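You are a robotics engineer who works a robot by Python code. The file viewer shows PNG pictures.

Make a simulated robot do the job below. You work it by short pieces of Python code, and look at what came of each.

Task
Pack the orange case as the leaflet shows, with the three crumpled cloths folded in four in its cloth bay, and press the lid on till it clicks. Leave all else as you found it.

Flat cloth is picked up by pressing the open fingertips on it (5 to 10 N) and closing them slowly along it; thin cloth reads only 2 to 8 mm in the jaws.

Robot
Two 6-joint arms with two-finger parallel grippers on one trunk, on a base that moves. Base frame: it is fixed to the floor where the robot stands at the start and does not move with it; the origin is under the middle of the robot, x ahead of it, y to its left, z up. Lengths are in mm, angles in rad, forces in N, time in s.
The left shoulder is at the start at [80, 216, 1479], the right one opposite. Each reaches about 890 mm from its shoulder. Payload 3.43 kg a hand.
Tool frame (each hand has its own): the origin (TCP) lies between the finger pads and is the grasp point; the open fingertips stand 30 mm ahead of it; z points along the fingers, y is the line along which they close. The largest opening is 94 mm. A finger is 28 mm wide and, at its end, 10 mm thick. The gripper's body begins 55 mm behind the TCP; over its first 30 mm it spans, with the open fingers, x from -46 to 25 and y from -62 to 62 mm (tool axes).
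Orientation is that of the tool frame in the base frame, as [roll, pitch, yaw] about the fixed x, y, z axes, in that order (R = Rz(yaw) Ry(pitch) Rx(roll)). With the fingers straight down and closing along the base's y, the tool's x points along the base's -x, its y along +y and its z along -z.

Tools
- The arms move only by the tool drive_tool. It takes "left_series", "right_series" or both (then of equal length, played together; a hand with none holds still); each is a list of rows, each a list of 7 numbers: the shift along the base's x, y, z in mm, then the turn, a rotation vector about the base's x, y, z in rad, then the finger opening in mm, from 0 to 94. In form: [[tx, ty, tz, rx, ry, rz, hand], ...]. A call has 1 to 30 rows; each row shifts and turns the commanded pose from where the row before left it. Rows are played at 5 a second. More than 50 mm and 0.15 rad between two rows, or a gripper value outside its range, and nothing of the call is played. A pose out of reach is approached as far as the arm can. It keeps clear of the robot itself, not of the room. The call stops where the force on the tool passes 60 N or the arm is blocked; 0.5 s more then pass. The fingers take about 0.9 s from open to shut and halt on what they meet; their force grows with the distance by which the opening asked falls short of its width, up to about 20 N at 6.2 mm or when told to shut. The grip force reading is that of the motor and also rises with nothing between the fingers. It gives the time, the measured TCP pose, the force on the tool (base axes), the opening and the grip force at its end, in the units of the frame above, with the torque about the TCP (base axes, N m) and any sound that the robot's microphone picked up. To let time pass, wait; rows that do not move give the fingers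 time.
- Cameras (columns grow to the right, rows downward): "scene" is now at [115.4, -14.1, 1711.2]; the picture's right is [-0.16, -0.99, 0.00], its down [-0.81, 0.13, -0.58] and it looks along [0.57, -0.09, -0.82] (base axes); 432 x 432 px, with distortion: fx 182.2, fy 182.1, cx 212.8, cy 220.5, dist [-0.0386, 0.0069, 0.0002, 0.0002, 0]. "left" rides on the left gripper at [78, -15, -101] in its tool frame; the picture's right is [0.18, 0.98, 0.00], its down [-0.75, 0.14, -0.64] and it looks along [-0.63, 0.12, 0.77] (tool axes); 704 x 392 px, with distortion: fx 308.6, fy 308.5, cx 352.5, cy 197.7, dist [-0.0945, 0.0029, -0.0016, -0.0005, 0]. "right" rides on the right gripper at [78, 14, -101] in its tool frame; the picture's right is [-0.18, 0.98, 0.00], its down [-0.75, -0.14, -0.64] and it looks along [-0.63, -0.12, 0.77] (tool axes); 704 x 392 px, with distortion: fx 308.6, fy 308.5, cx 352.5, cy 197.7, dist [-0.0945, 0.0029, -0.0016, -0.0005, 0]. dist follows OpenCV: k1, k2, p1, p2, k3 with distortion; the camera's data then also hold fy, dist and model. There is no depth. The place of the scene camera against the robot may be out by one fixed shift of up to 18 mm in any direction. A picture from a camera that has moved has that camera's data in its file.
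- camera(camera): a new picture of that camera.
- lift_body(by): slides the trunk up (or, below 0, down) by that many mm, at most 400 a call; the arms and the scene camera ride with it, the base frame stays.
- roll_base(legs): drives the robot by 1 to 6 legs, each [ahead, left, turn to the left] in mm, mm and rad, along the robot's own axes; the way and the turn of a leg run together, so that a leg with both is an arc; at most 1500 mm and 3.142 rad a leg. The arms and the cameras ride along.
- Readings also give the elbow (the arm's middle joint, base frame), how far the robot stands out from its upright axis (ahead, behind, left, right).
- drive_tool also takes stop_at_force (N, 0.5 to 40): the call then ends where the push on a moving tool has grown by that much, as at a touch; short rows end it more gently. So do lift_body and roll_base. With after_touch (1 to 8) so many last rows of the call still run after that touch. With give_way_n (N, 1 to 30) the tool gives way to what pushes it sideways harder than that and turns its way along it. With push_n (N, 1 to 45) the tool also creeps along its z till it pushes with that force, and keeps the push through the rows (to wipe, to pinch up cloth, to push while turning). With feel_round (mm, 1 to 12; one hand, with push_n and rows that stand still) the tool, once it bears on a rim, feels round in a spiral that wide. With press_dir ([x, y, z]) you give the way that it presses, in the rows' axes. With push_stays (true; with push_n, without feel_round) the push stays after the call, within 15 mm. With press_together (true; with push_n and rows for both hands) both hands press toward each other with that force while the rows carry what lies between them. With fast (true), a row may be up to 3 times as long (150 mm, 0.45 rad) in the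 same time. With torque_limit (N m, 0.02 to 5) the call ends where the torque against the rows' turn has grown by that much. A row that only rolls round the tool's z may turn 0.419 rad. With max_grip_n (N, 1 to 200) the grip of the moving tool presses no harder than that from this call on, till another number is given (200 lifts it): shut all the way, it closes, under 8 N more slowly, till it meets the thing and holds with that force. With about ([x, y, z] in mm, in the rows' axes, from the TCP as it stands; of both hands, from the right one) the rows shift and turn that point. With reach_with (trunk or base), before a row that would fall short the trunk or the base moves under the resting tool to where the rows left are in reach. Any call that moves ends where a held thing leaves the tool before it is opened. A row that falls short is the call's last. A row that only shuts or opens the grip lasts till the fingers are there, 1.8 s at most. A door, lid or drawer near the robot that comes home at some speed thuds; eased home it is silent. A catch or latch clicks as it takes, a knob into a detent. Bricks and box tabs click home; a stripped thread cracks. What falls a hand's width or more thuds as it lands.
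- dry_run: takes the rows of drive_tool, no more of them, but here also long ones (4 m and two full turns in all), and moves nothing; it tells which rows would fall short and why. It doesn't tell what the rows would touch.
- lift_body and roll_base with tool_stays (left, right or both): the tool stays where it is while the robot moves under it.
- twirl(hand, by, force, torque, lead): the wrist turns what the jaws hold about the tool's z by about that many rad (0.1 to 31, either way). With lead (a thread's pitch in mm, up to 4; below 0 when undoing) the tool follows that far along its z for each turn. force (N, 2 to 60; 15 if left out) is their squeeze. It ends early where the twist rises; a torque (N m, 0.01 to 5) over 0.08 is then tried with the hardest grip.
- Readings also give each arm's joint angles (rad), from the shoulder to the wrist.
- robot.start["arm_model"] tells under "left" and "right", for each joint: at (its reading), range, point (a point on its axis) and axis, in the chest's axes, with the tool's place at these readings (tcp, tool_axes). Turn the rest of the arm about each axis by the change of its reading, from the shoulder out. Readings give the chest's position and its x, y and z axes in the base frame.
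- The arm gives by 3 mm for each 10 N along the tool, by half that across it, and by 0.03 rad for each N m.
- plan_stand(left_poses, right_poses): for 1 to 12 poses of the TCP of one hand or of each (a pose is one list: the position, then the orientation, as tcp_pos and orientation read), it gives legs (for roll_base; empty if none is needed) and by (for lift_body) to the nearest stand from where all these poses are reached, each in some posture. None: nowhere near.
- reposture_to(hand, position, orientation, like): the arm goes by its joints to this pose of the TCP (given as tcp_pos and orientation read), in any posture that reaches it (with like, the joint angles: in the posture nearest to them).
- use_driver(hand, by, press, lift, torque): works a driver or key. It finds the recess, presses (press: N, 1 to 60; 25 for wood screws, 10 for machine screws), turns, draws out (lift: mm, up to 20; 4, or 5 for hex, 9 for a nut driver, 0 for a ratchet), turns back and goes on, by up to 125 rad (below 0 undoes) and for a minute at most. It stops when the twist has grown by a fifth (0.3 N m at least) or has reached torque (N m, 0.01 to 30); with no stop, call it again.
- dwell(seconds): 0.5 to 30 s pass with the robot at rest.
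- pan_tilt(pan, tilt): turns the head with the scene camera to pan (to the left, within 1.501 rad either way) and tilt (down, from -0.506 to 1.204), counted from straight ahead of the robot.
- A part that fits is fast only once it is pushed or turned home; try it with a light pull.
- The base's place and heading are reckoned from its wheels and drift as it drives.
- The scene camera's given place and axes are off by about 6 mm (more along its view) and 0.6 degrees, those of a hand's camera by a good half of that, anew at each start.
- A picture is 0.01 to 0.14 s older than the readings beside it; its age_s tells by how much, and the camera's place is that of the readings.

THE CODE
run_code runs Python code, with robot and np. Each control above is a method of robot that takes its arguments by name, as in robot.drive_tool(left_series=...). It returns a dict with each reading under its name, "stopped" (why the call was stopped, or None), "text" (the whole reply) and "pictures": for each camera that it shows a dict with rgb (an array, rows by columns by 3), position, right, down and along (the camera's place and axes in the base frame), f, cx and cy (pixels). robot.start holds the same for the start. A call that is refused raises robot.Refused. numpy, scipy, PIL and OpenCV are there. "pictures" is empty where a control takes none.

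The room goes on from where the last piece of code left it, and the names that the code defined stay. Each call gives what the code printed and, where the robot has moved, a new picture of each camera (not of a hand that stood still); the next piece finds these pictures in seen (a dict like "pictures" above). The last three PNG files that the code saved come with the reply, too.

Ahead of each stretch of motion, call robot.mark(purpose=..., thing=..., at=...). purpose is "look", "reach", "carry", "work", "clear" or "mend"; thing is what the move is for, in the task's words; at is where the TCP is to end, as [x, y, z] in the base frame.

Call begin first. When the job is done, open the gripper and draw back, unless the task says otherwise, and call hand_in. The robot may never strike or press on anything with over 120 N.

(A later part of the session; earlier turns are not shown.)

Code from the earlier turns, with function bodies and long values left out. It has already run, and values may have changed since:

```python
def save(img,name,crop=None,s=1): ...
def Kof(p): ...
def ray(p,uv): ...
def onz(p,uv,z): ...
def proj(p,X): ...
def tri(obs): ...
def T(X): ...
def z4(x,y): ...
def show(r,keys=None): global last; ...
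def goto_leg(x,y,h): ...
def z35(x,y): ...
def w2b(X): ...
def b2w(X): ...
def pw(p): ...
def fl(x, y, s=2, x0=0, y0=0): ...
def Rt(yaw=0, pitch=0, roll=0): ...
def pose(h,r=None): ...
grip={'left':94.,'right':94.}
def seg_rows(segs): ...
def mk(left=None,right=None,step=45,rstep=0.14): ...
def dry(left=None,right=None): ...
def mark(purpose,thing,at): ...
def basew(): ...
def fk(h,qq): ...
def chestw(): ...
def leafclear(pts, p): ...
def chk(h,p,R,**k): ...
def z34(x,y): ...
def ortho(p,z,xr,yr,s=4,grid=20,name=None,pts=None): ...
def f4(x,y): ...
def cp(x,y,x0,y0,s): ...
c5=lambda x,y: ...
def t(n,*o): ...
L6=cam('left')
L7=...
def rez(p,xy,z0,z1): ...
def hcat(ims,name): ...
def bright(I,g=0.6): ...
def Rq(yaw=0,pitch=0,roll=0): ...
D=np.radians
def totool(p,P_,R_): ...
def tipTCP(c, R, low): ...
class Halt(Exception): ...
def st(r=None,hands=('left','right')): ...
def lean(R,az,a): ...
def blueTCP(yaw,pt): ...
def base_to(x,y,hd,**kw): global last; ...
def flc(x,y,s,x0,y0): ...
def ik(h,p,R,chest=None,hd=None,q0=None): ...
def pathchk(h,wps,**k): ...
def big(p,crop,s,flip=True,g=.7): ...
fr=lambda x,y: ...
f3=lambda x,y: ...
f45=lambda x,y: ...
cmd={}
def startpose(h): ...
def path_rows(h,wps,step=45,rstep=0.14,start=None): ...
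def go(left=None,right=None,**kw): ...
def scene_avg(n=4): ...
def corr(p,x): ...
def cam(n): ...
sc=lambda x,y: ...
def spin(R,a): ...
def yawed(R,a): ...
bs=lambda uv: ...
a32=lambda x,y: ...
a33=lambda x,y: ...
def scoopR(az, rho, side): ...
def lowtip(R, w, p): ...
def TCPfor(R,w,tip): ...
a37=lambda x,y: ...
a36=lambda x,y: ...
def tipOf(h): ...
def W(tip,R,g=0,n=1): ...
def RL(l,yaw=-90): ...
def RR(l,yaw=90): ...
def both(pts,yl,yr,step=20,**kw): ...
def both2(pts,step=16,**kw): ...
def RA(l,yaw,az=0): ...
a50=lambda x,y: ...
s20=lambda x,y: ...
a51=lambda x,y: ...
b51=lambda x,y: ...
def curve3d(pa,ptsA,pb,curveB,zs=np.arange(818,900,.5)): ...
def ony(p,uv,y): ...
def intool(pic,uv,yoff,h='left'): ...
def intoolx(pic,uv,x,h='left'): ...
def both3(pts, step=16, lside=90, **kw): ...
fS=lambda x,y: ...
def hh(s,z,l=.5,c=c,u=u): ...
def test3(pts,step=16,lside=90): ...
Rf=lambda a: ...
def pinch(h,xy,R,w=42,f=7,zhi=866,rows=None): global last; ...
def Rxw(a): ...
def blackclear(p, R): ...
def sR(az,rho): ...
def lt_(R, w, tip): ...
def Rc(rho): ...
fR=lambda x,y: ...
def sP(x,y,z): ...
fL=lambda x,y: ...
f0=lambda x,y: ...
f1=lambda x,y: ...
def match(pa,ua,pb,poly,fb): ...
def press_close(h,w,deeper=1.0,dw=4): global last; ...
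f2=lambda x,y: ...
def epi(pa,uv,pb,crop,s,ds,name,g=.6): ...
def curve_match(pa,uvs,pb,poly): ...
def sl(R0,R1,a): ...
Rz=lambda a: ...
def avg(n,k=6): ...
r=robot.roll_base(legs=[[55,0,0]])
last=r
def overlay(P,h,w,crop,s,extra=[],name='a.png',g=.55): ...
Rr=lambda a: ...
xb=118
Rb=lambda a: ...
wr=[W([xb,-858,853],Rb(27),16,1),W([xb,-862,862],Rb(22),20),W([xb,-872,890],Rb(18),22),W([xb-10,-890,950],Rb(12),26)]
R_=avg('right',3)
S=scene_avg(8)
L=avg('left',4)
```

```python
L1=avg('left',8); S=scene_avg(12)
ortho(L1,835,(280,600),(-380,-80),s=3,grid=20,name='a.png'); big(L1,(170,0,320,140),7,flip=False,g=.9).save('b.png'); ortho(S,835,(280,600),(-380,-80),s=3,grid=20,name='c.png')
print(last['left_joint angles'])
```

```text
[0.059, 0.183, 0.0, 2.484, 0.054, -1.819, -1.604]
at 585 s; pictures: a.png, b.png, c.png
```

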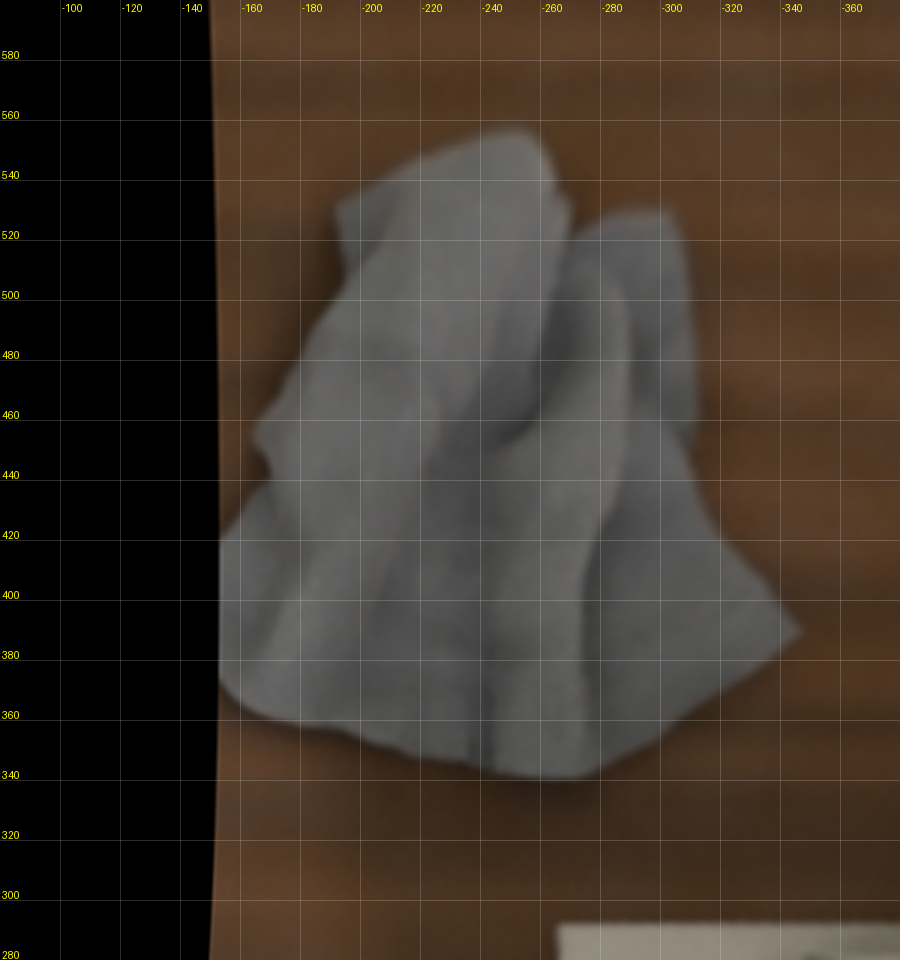

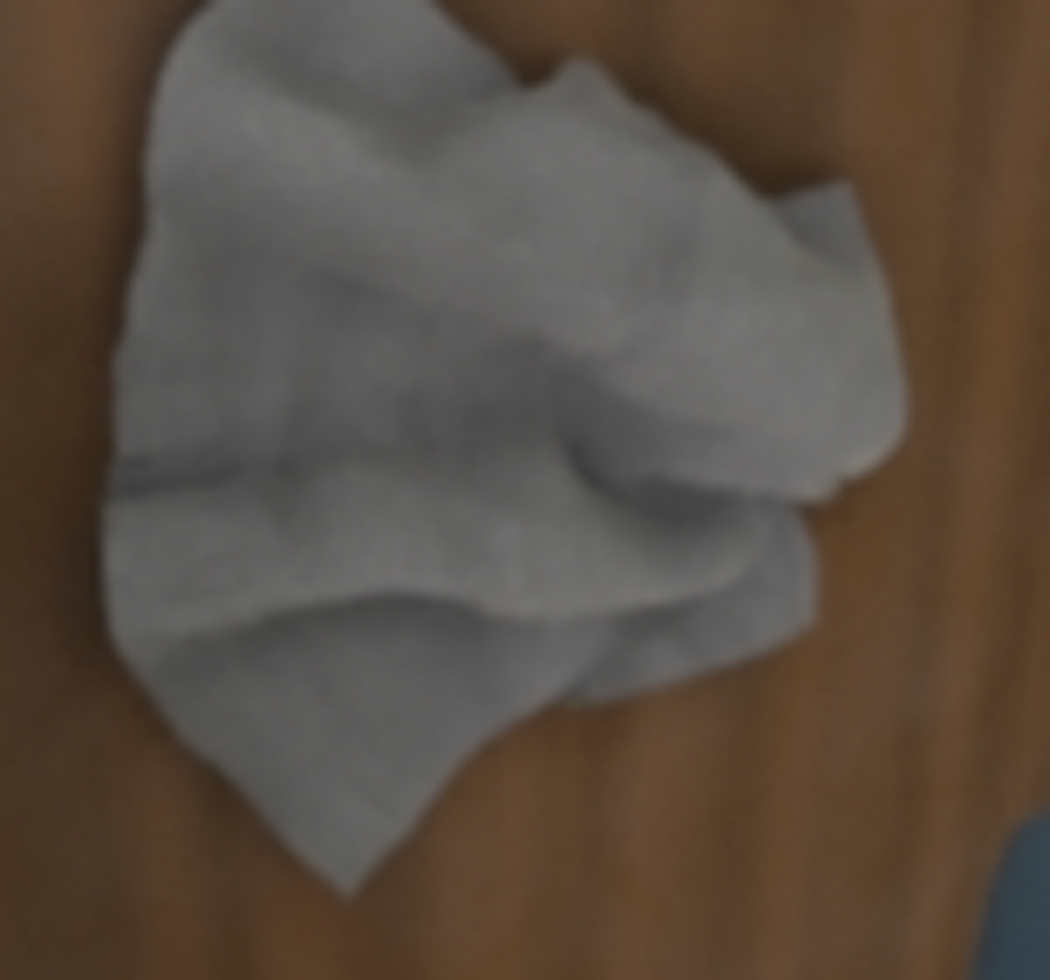

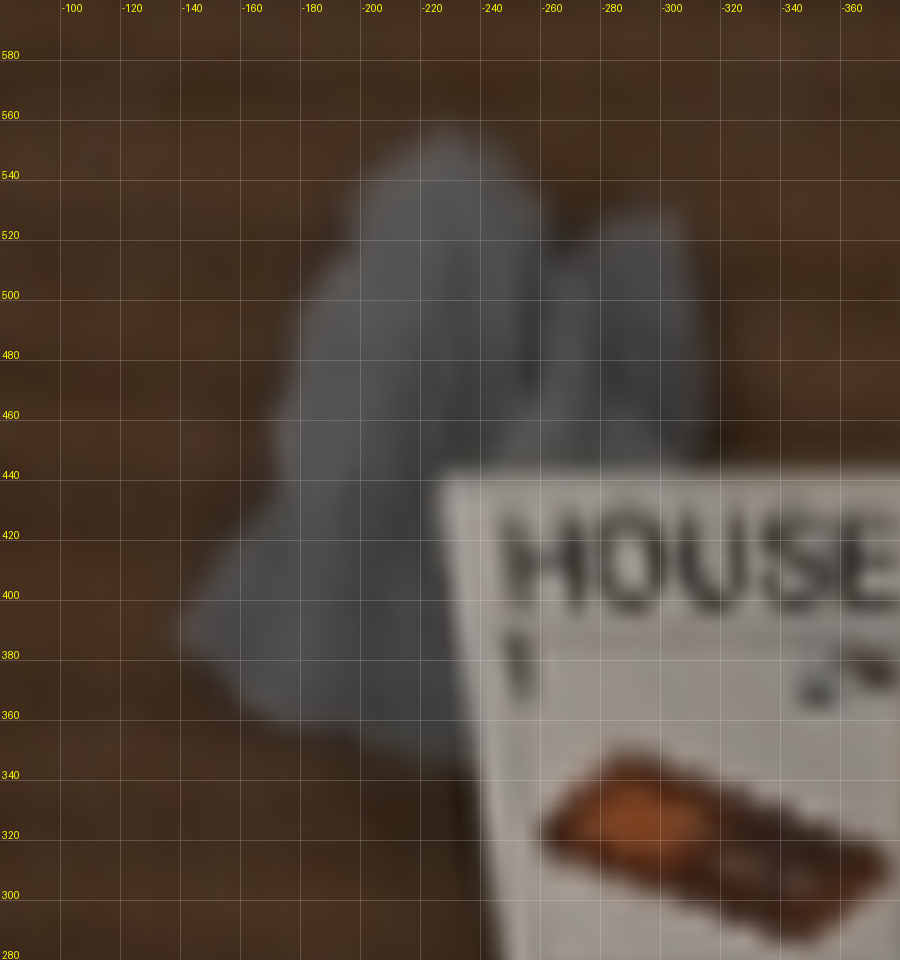

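```python
Gc=np.array([390,-140,830.])
for az in (-30,-50,-70):
    R=scoopR(D(az),D(52),-1); d=np.array([np.cos(D(az)),np.sin(D(az)),0])
    print(az,end=' '); chk('left',TCPfor(R,40,Gc+12*d),R)
    chk('left',TCPfor(R,40,Gc-45*d+[0,0,30]),R)
```

```text
-30 left [ 390.6 -140.3  864.2] err 0.0 [0.23, 0.36, 0.0, 0.94, 0.89, -0.78, -2.83] elbow [ -36.5 -130.1 1112.1] leaf 219
left [ 341.2 -111.8  894.2] err 0.0 [0.33, 0.19, 0.0, 1.27, 0.82, -0.96, -2.74] elbow [ -93.3 -133.8 1090.1] leaf 233
-50 left [ 390.4 -140.5  864.2] err 25.9 [0.26, 0.46, 0.0, 0.84, 0.86, -1.04, -2.98] elbow [  -5.  -116.1 1131.2] leaf 234
left [353.8 -96.9 894.2] err 18.7 [0.38, 0.38, 0.0, 1.06, 0.86, -1.23, -2.98] elbow [ -37.9 -104.5 1115.4] leaf 262
-70 left [ 390.2 -140.6  864.2] err 70.3 [0.24, 0.52, 0.0, 0.84, 0.74, -1.24, -2.98] elbow [  13.5 -115.2 1143.5] leaf 231
left [370.7 -87.1 894.2] err 10.6 [0.42, 0.82, 0.0, 0.22, 0.95, -1.27, 2.67] elbow [  72.1  -48.1 1220. ] leaf 281
at 585 s; pictures: none, as the robot has not moved
```

```python
az=-32; Rs=scoopR(D(az),D(52),-1); d=np.array([np.cos(D(az)),np.sin(D(az)),0])
wl=[W([300,-110,1030],sl(startpose('left')[1],Rs,.55),36),(TCPfor(Rs,40,Gc-48*d+[0,0,28]),Rs,40)]
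pathchk('left',wl)
mark('reach','grey cloth',wl[-1][0])
go(left=wl,step=40)
L2=avg('left',6)
big(L2,(0,0,704,392),2,flip=False,g=.7).save('a.png'); ortho(L2,830,(320,480),(-260,-100),s=5,grid=10,name='b.png')
```

```text
left [ 278.  -102.9 1049.1] maxerr 0.0 leaf 169 elbowz 1076 [0.33, 0.0, 0.0, 2.01, 0.51, -1.29, -2.17]
left [ 339.7 -108.6  892.2] maxerr 0.0 leaf 201 elbowz 1077 [0.34, 0.21, 0.0, 1.25, 0.84, -0.99, -2.79]
  left [ 339.  -110.4  892.8] ypr [-121.6    0.1   52.1] F [-1.4  0.3  1.4] w 39.8 gf 0.2
at 588 s; pictures: scene, left, a.png, b.png
```

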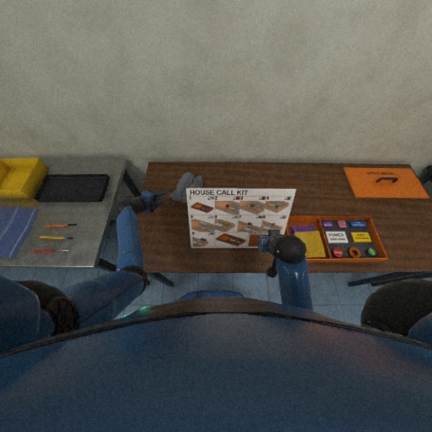

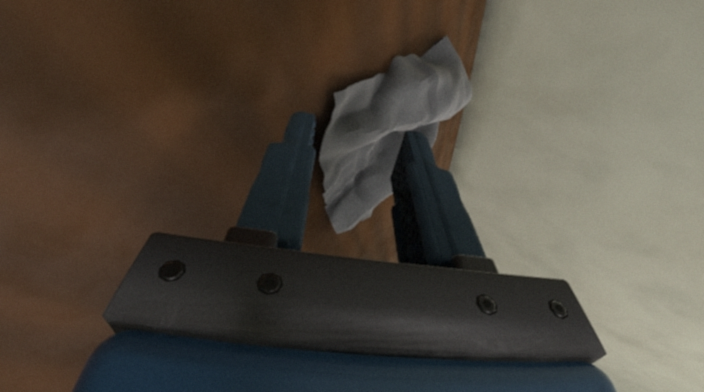

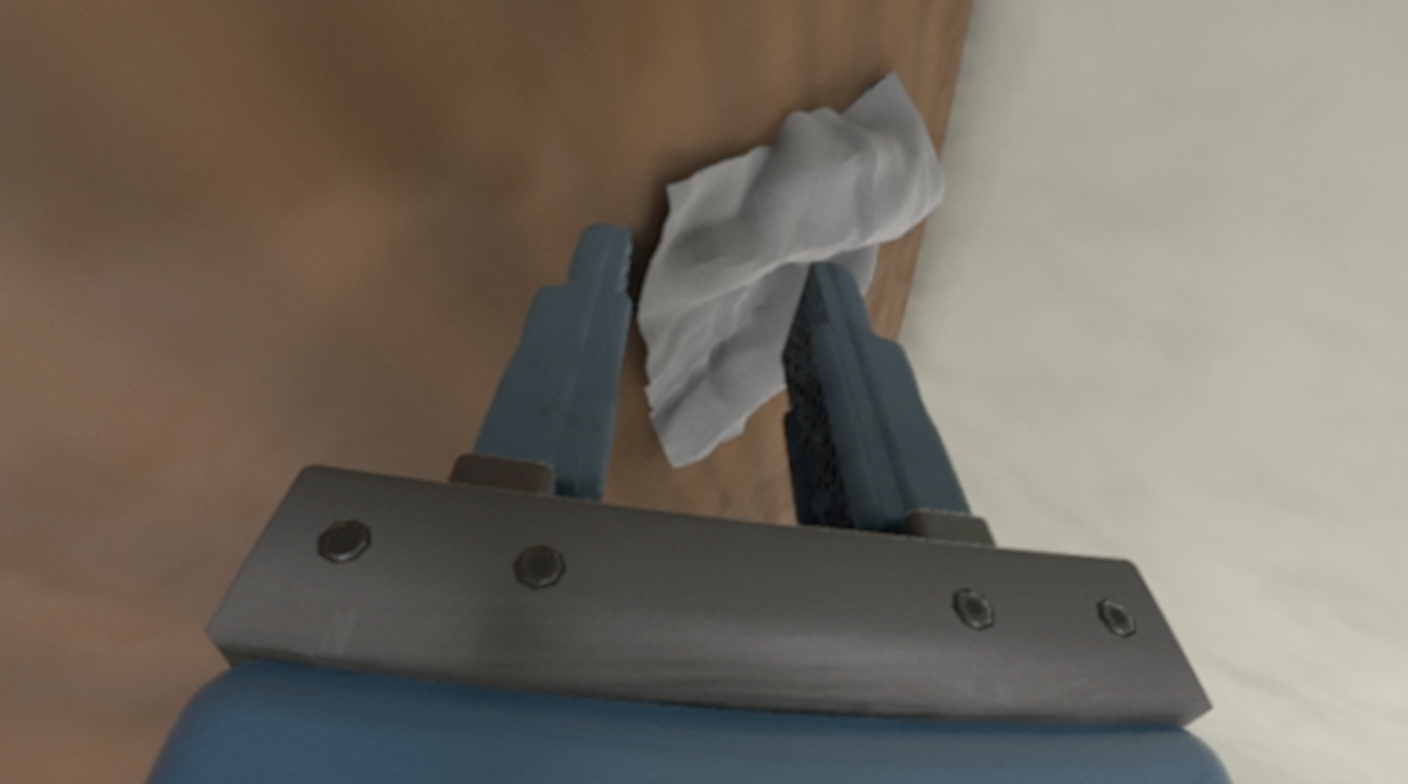

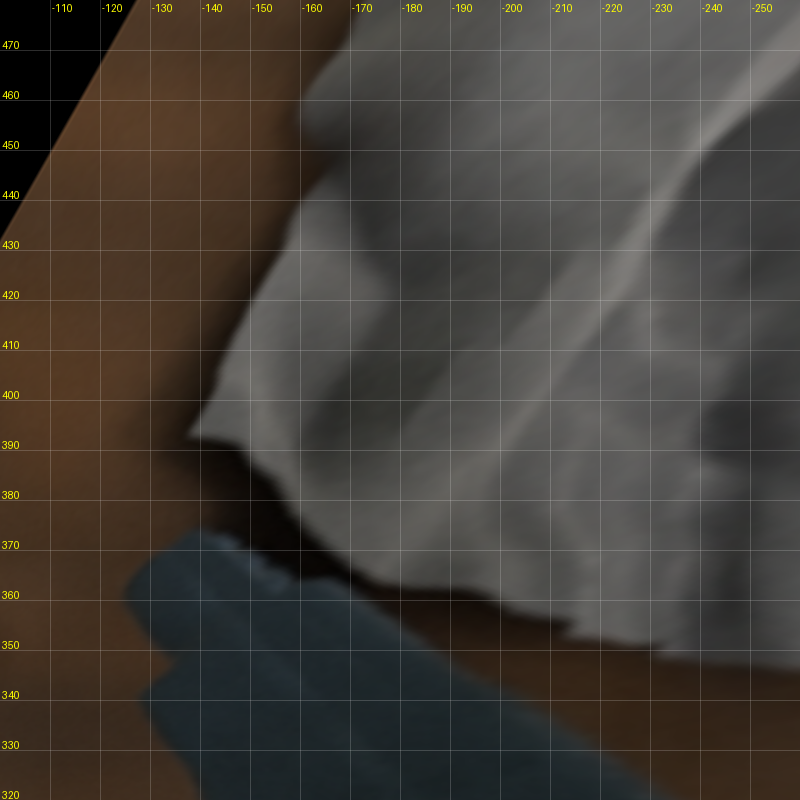

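```python
def o2uv(P,x,y,z): return tuple(np.ravel(proj(P,np.array([x,y,z],float))))
t('corner',(L2,o2uv(L2,392.5,-137.5,830)),(S,o2uv(S,390,-138,835)))
p1=[o2uv(L1,x,y,835) for x,y in [(373,-153.5),(366,-160),(361,-170),(358,-182),(357,-192),(352,-205),(348,-220)]]
p2=[o2uv(L2,x,y,830) for x,y in [(392.5,-137.5),(391,-148),(384,-156),(376,-160),(369,-168),(364,-175),(362,-185),(362,-195),(358,-202),(355,-215),(351,-230)]]
curve_match(L1,p1,L2,p2)
print(L1['position'],L2['position'])
big(L2,(300,60,420,200),7,flip=False,g=.5).save('a.png')
```

```text
corner [ 392.4 -136.8  830.8] [0.4 0.4]
[199.4   0.3] -> [ 373.2 -153.6  834.5] err 0.1 [324.2 133.3]
[194.7   5.7] -> [ 365.9 -159.9  835.4] err 0.1 [320.5 147.4]
[191.6  14. ] -> [ 361.3 -170.1  834.4] err 0.0 [318.8 160.2]
[190.2  23.7] -> [ 356.  -180.9  839.4] err 0.0 [323.2 177.1]
[190.2  31.6] -> [ 357.5 -192.3  834.1] err 0.0 [322.9 179.5]
[187.6  41.9] -> [ 351.1 -204.4  837.1] err 0.0 [324.4 195. ]
[186.   53.4] -> [ 348.7 -220.2  834.6] err 0.9 [325.4 203.8]
[ 156.   -72.5 1275.1] [304.6   2.2 943.8]
at 588 s; pictures: a.png
```

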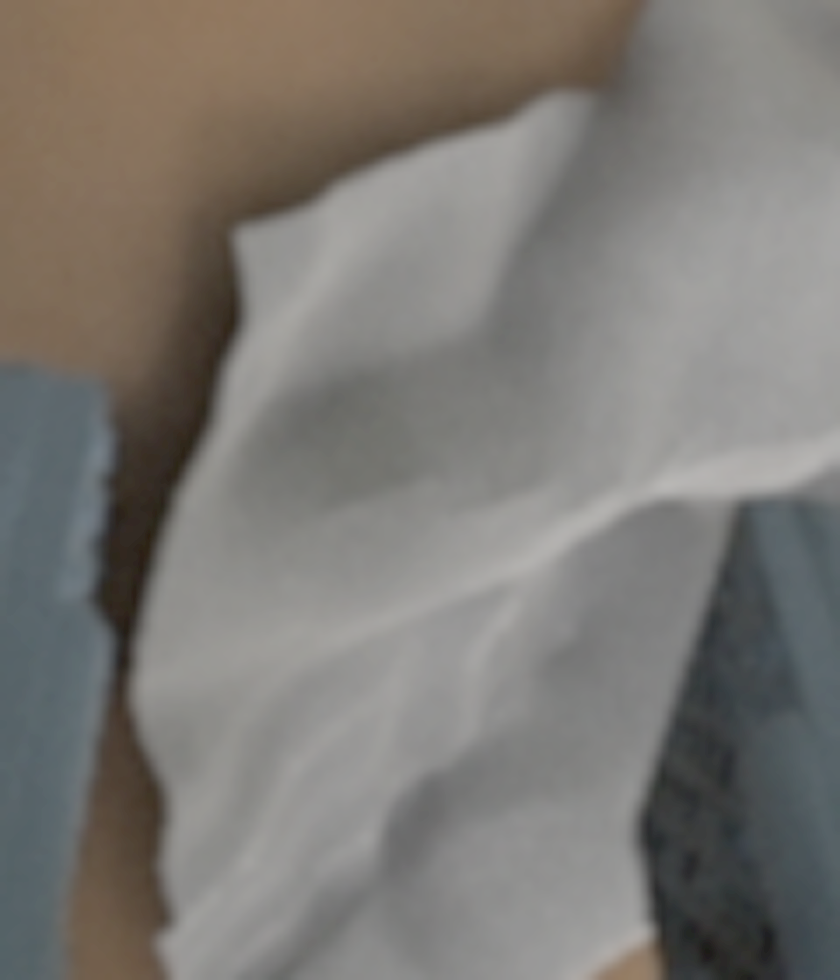

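```python
az=-36; Rs=scoopR(D(az),D(50),-1); d=np.array([np.cos(D(az)),np.sin(D(az)),0])
Hm=np.array([384.,-145.,0])
chk('left',TCPfor(Rs,36,Hm+16*d+[0,0,829]),Rs)
mark('reach','grey cloth',TCPfor(Rs,36,Hm+14*d+[0,0,829]))
go(left=[(TCPfor(Rs,36,Hm-18*d+[0,0,836]),Rs,36)],step=14)
go(left=[(TCPfor(Rs,36,Hm-14*d+[0,0,825]),Rs,36)],step=2,stop_at_force=5)
p,R=pose('left'); print(lowtip(R,36,p),last['stopped'])
L3=avg('left',4); big(L3,(260,40,460,220),5,flip=False,g=.5).save('a.png')
```

```text
left [ 387.7 -147.7  862.1] err 0.0 [0.24, 0.4, 0.0, 0.89, 0.89, -0.86, -2.9] elbow [ -24.6 -127.6 1118.9] leaf 221
  left [ 361.7 -127.1  868.5] ypr [-126.4   -0.3   49.7] F [-2.   0.7  2.1] w 35.8 gf 0.1
  left [ 362.6 -129.7  860.8] ypr [-125.7   -0.    50.2] F [-3.4  1.1  6.9] w 35.2 gf 0.0
[ 371.9 -136.5  827.8] None
at 591 s; pictures: scene, left, a.png
```

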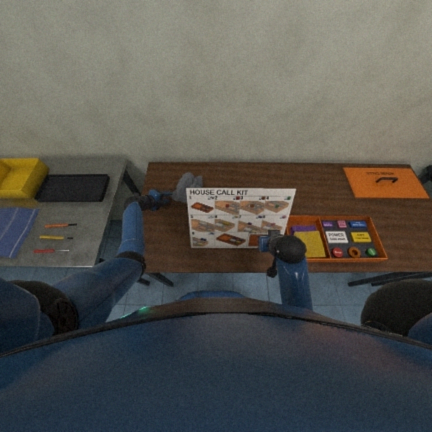

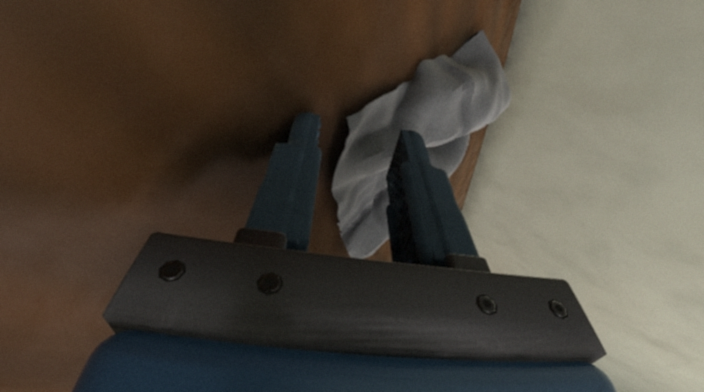

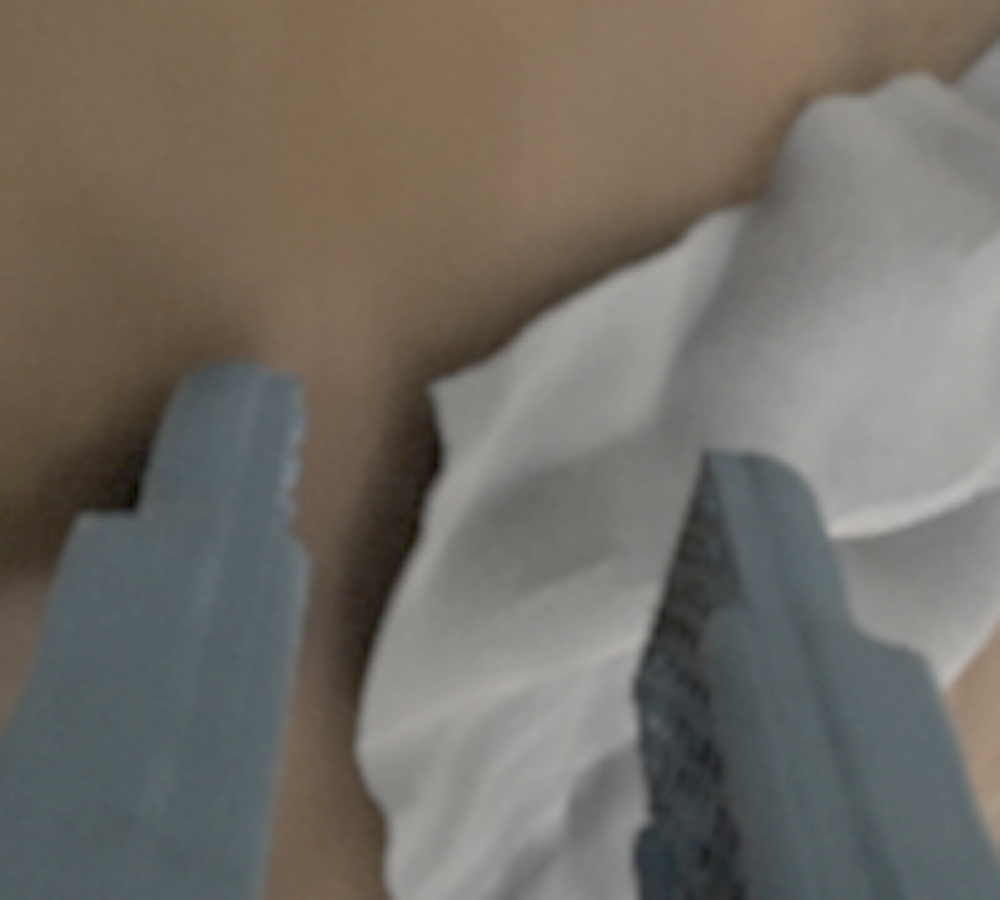

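```python
X=t('corner',(L3,cp(430,388,260,40,5)),(L2,cp(232,232,300,60,7)))
p,R=pose('left'); lt=lowtip(R,36,p); print('along %.1f lateral %.1f'%((X-lt)@d,(X-lt)@R[:,0]))
n=Rs[:,0]
tp=Hm+1*n+[0,0,827.3]
go(left=[(TCPfor(Rs,36,tp-12*d),Rs,36),(TCPfor(Rs,36,tp+12*d),Rs,36)],step=5)
L4=avg('left',4); big(L4,(260,40,460,220),5,flip=False,g=.5).save('a.png')
```

```text
corner [ 391.9 -136.1  831.2] [0.1 0.1]
along 15.9 lateral 11.9
  left [ 384.7 -144.8  861.1] ypr [-125.7    0.2   50.1] F [-1.7  0.   1.7] w 35.8 gf 0.1
at 592 s; pictures: scene, left, a.png
```

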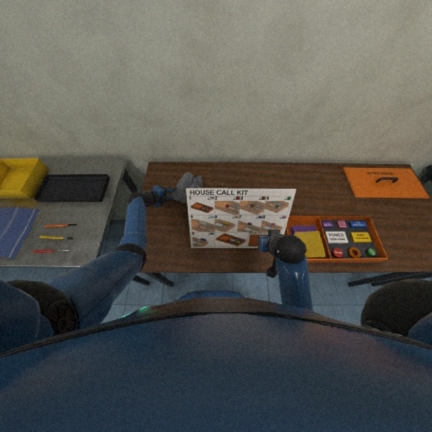

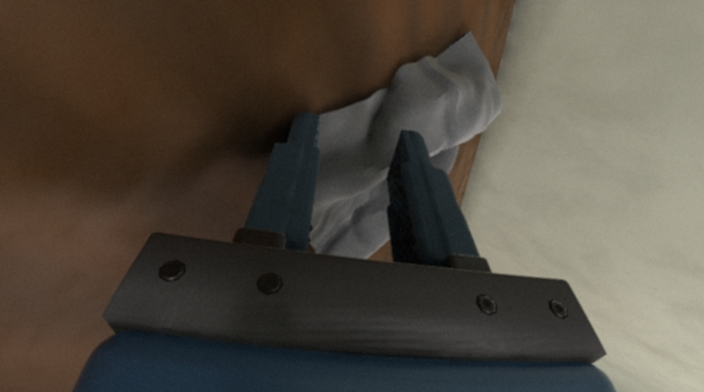

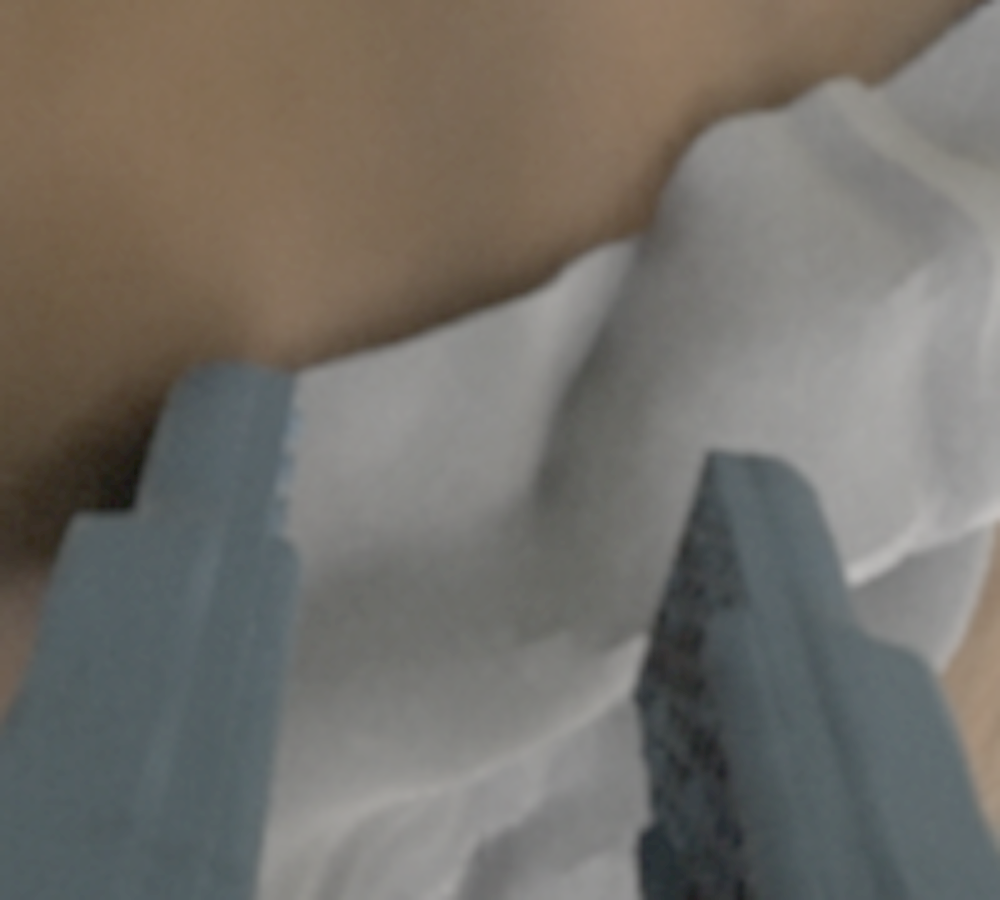

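```python
tq=tp+13*d+[0,0,.7]
go(left=[(TCPfor(Rs,22,tq),Rs,22),(TCPfor(Rs,10,tq+[0,0,.5]),Rs,8),(TCPfor(Rs,2,tq+[0,0,1.5]),Rs,0,2)],step=12)
L4=avg('left',4); big(L4,(260,40,460,220),5,flip=False,g=.5).save('a.png')
```

```text
left [ 376.2 -139.2  849.2] ypr [-126.1   -0.1   50.2] F [-2.4  0.   1.8] w 0.0 gf 16.5
at 593 s; pictures: scene, left, a.png
```

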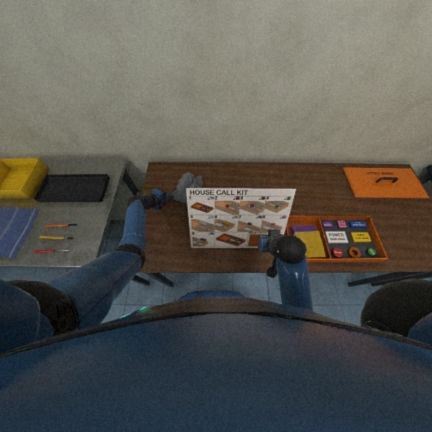

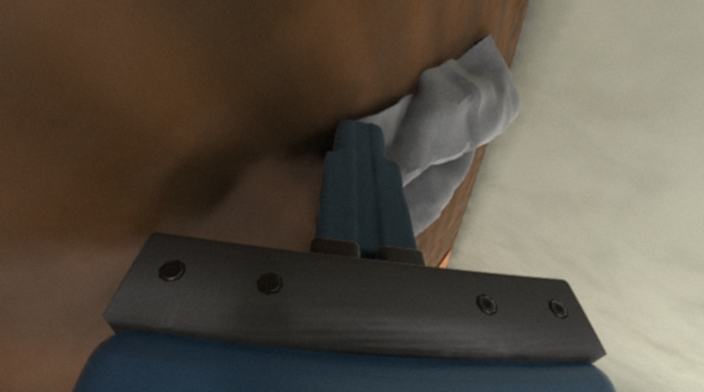

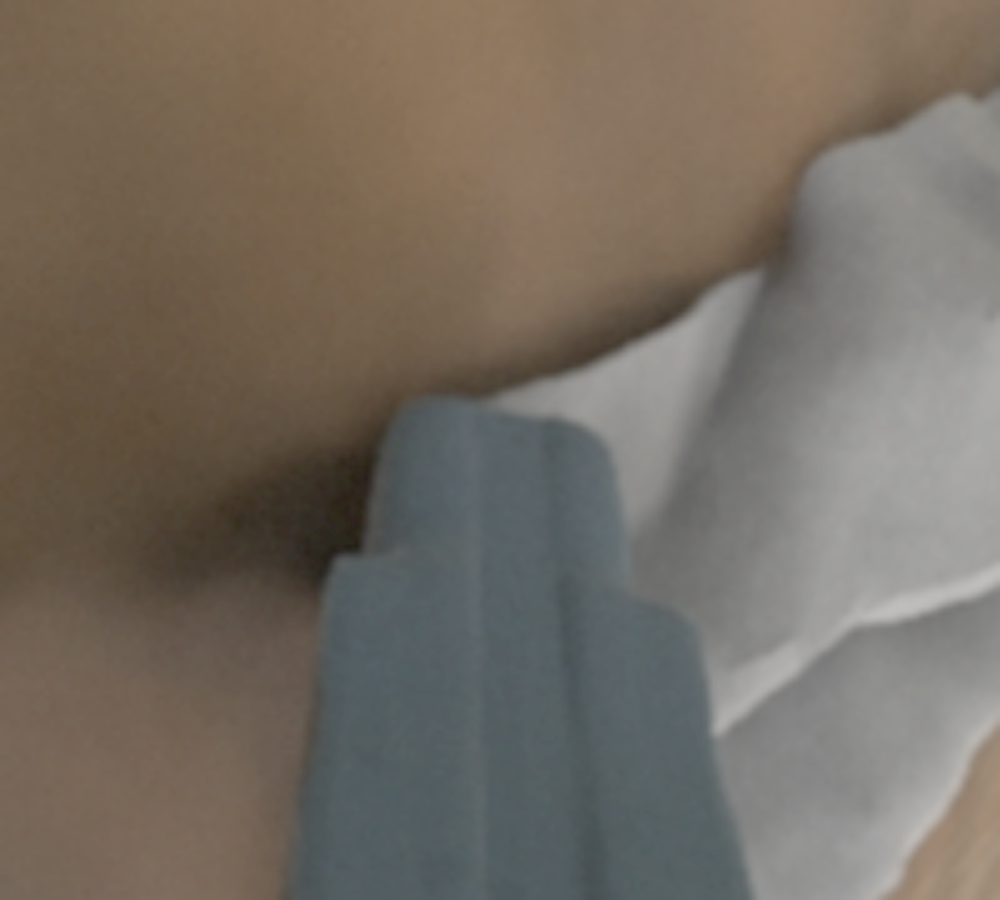

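```python
az=-45; d=np.array([np.cos(D(az)),np.sin(D(az)),0]); Rp_=scoopR(D(az),D(4),-1)
c=Hm+15*d
p,R=startpose('left')
wl=[(p+np.array([-4,3,10.]),R,6),W(c+[0,0,853],Rp_,36)]
pathchk('left',wl)
mark('mend','grey cloth',c+[0,0,852])
go(left=wl,step=20)
L5=avg('left',4); ortho(L5,830,(320,480),(-260,-100),s=5,grid=10,name='b.png'); big(L5,(220,0,520,240),4,flip=False,g=.6).save('a.png')
```

```text
left [ 372.2 -136.2  859.2] maxerr 0.0 leaf 232 elbowz 1112 [0.28, 0.36, 0.0, 0.94, 0.89, -0.89, -2.93]
left [ 393.1 -154.1  882.9] maxerr 0.0 leaf 147 elbowz 1116 [0.04, 0.78, 0.0, 0.53, 0.05, -1.26, -2.42]
  left [ 393.2 -153.4  882.8] ypr [-134.9   -0.2    3.8] F [-0.3 -0.5 -1.4] w 36.0 gf 0.0
at 595 s; pictures: scene, left, b.png, a.png
```

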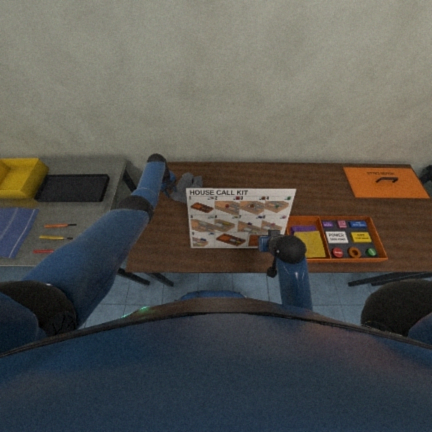

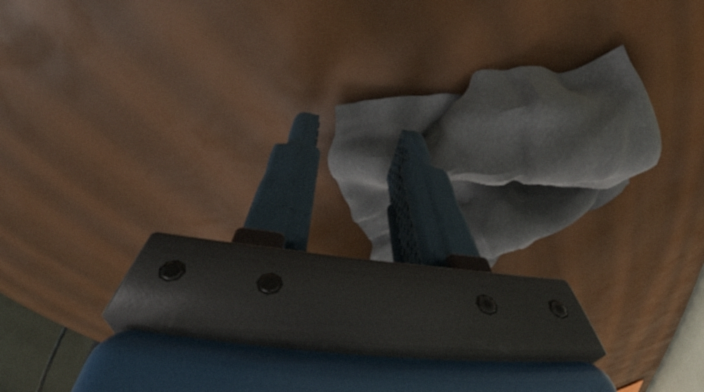

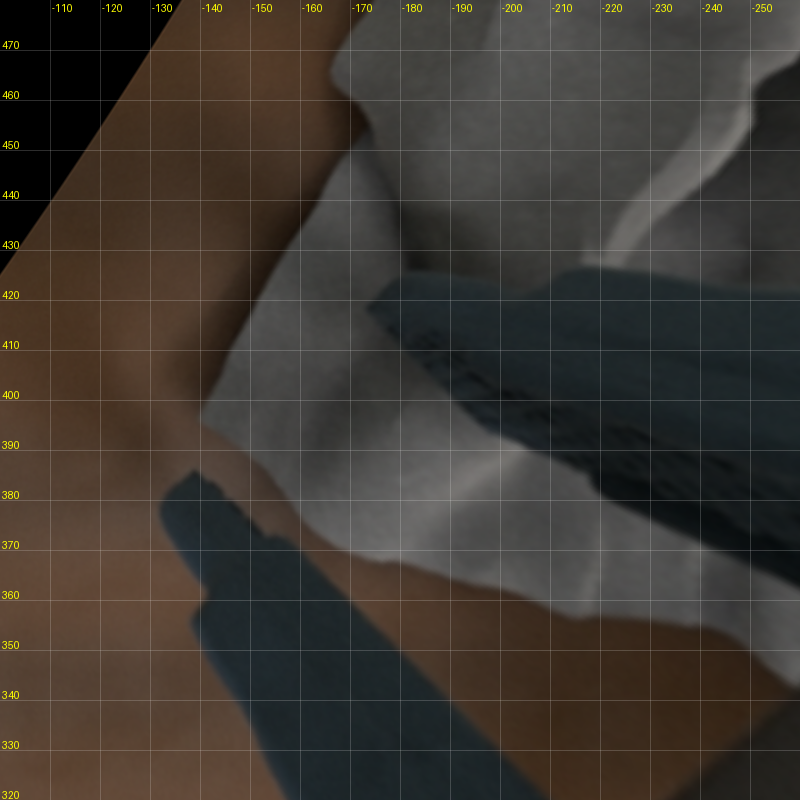

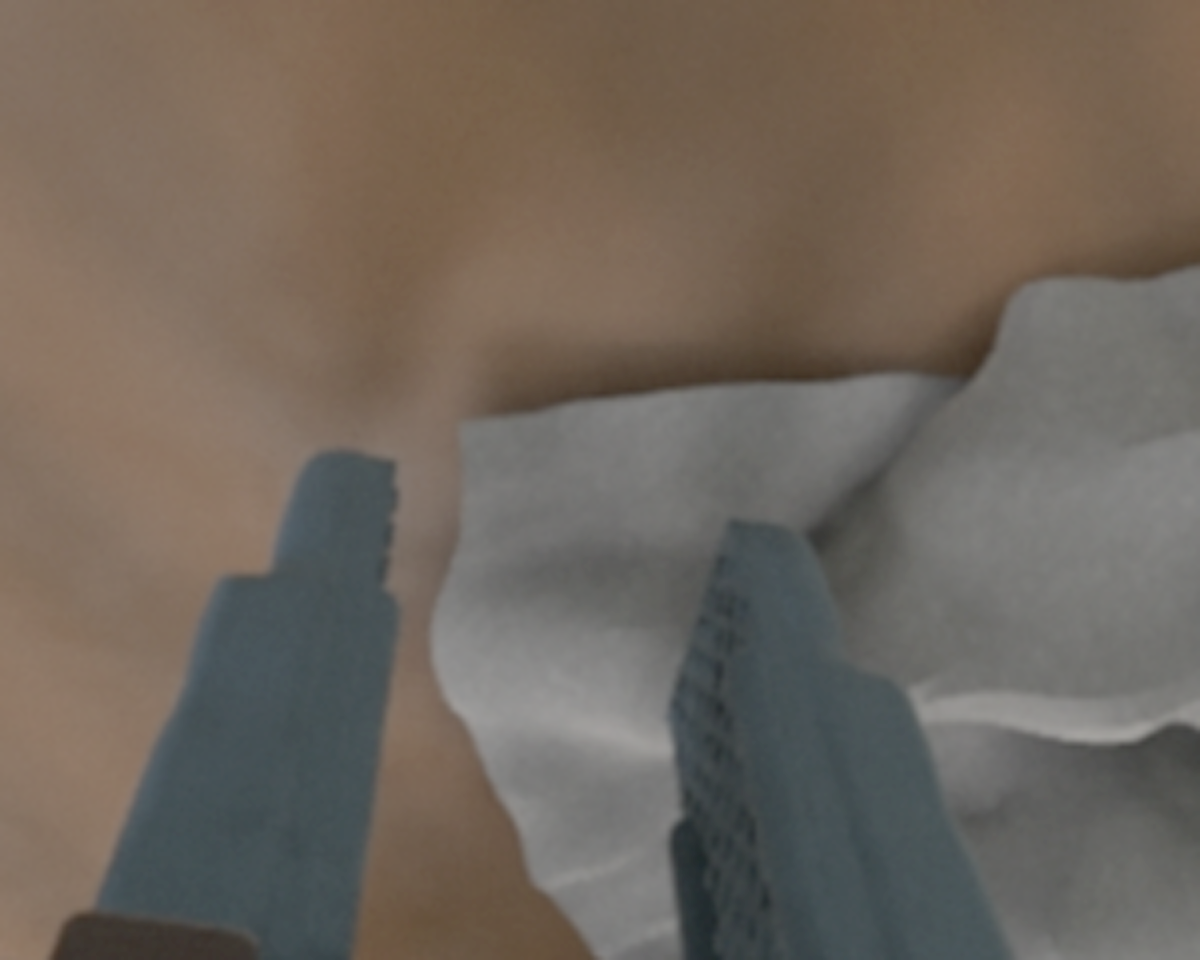

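```python
c=np.array([398.,-159.,0])
mark('reach','grey cloth',c+[0,0,852])
go(left=[W(c+[0,0,832],Rp_,36)],step=10,quiet=True)
go(left=[W(c+[0,0,817],Rp_,36)],step=3,stop_at_force=5)
L6=avg('left',3)
r=robot.drive_tool(left_series=[[0,0,0,0,0,0,float(x)] for x in (36,27,18,9,0,0)],push_n=7); last=r; grip['left']=0; cmd.pop('left',None); st(r,['left'])
L7=avg('left',3)
hcat([big(L6,(250,20,480,240),4,flip=False,g=.6),big(L7,(250,20,480,240),4,flip=False,g=.6)],'a.png')
```

```text
Traceback (most recent call last):
  File "code285", line 3, in <module>
    go(left=[W(c+[0,0,832],Rp_,36)],step=10,quiet=True)
    ~~^^^^^^^^^^^^^^^^^^^^^^^^^^^^^^^^^^^^^^^^^^^^^^^^^
  File "code70", line 19, in go
    try: return _go(left,right,**kw)
                ~~~^^^^^^^^^^^^^^^^^
  File "code32", line 13, in go
    if not tx.startswith('every row is in reach'): raise Halt('DRY: '+tx)
                                                   ^^^^^^^^^^^^^^^^^^^^^^
Halt: DRY: left hand would fall short: row 3 (row 3: the arm is stretched; short by 7.0 mm and 0.0 rad; the last pose is in reach with the trunk moved by -150.0 mm; with reach_with the robot looks for a place from which the rows are in reach)
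at 595 s; pictures: scene
```

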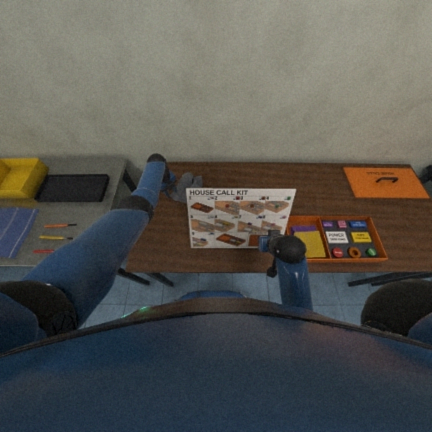

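```python
r=robot.lift_body(by=-60,tool_stays='left'); last=r; cmd.clear(); st(r,['left','right']); print(chestw(),r['stopped'])
go(left=[W(c+[0,0,832],Rp_,36)],step=10,quiet=True)
go(left=[W(c+[0,0,817],Rp_,36)],step=3,stop_at_force=5)
L6=avg('left',3)
r=robot.drive_tool(left_series=[[0,0,0,0,0,0,float(x)] for x in (36,27,18,9,0,0)],push_n=7); last=r; grip['left']=0; cmd.pop('left',None); st(r,['left'])
L7=avg('left',3)
hcat([big(L6,(250,20,480,240),4,flip=False,g=.6),big(L7,(250,20,480,240),4,flip=False,g=.6)],'a.png')
```

```text
left [ 393.2 -153.1  883.4] ypr [-135.    -0.2    3.9] F [-0.3  0.6  0.5] w 36.0 gf 0.1
  right [  69.5 -576.9  955.5] ypr [-0.3 26.  -0.3] F [-0.6  0.6  0.1] w 30.2 gf 0.0
(array([-271.2, -386.7, 1378.6]), np.float64(0.008107351338810409)) None
t 599.1 stopped: stopped in row 5 (left hand): the force on the tool changed by as much as was asked; the commanded pose now lies on the row's line, as far along as the tool got
  left [ 397.1 -157.6  852.5] ypr [-135.     0.1    4.3] F [-0.4  0.3  0.9] w 36.0 gf 0.1
  left [ 397.1 -157.4  851.1] ypr [-135.1    0.2    4. ] F [-1.9  0.5  6.6] w 0.0 gf 6.7
at 606 s; pictures: scene, right, left, a.png
```

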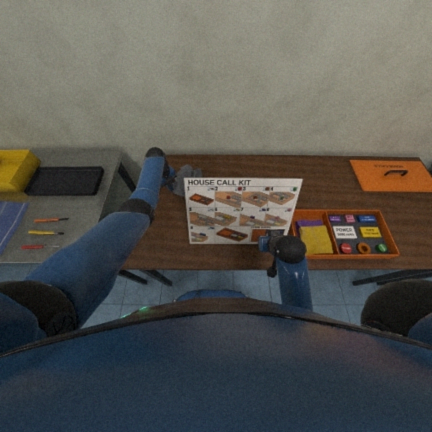

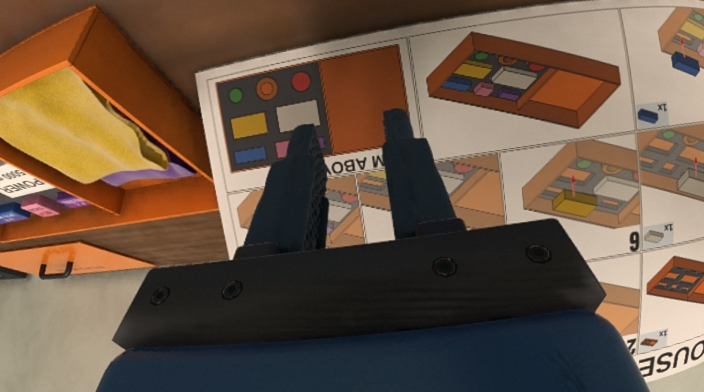

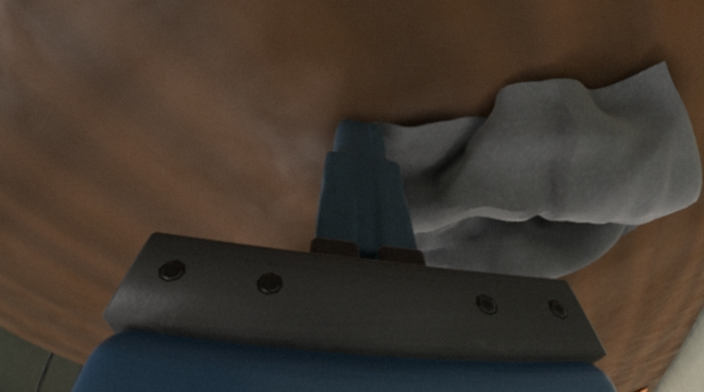

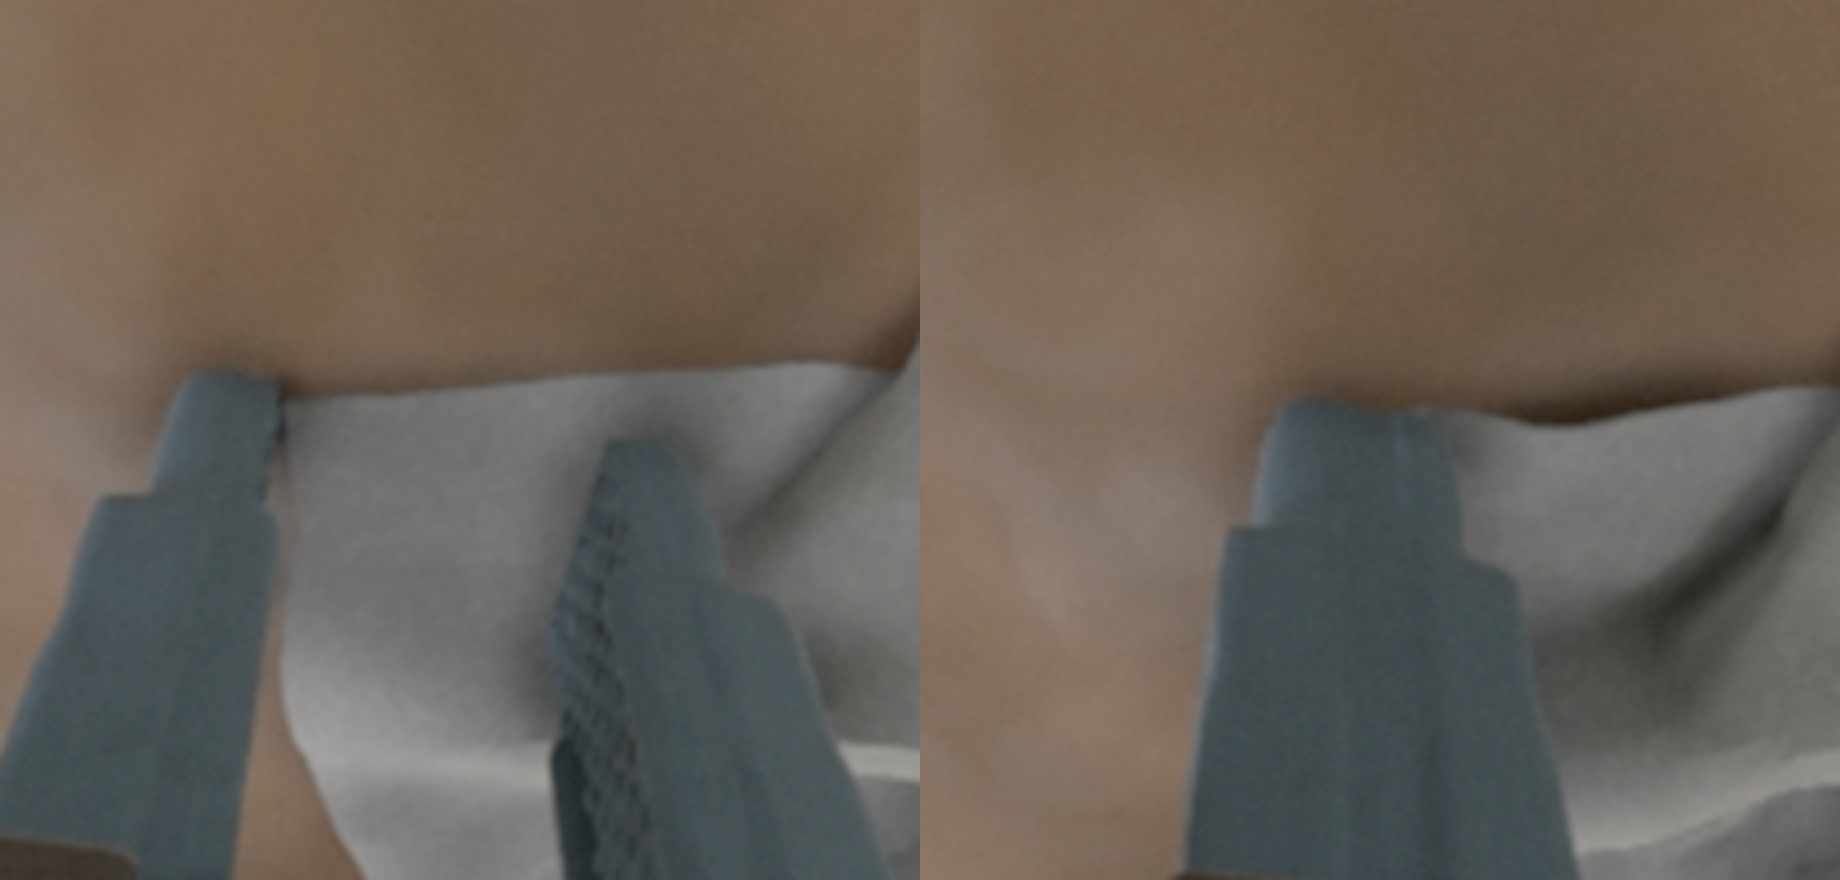

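```python
Rv=scoopR(D(-48),0,-1); d=np.array([np.cos(D(-48)),np.sin(D(-48)),0])
c2=c+20*d
mark('mend','grey cloth',c2+[0,0,852])
go(left=[W(c+[0,0,836],Rp_,0),W(c2+[0,0,856],Rv,52)],step=14)
L5=avg('left',4); ortho(L5,830,(320,500),(-280,-100),s=5,grid=10,name='b.png'); big(L5,(220,0,620,280),3,flip=False,g=.6).save('a.png')
```

```text
left [ 410.7 -174.3  883.8] ypr [-137.9    0.1    0.2] F [ 0.1  0.  -1.5] w 52.0 gf 0.2
at 608 s; pictures: scene, left, b.png, a.png
```

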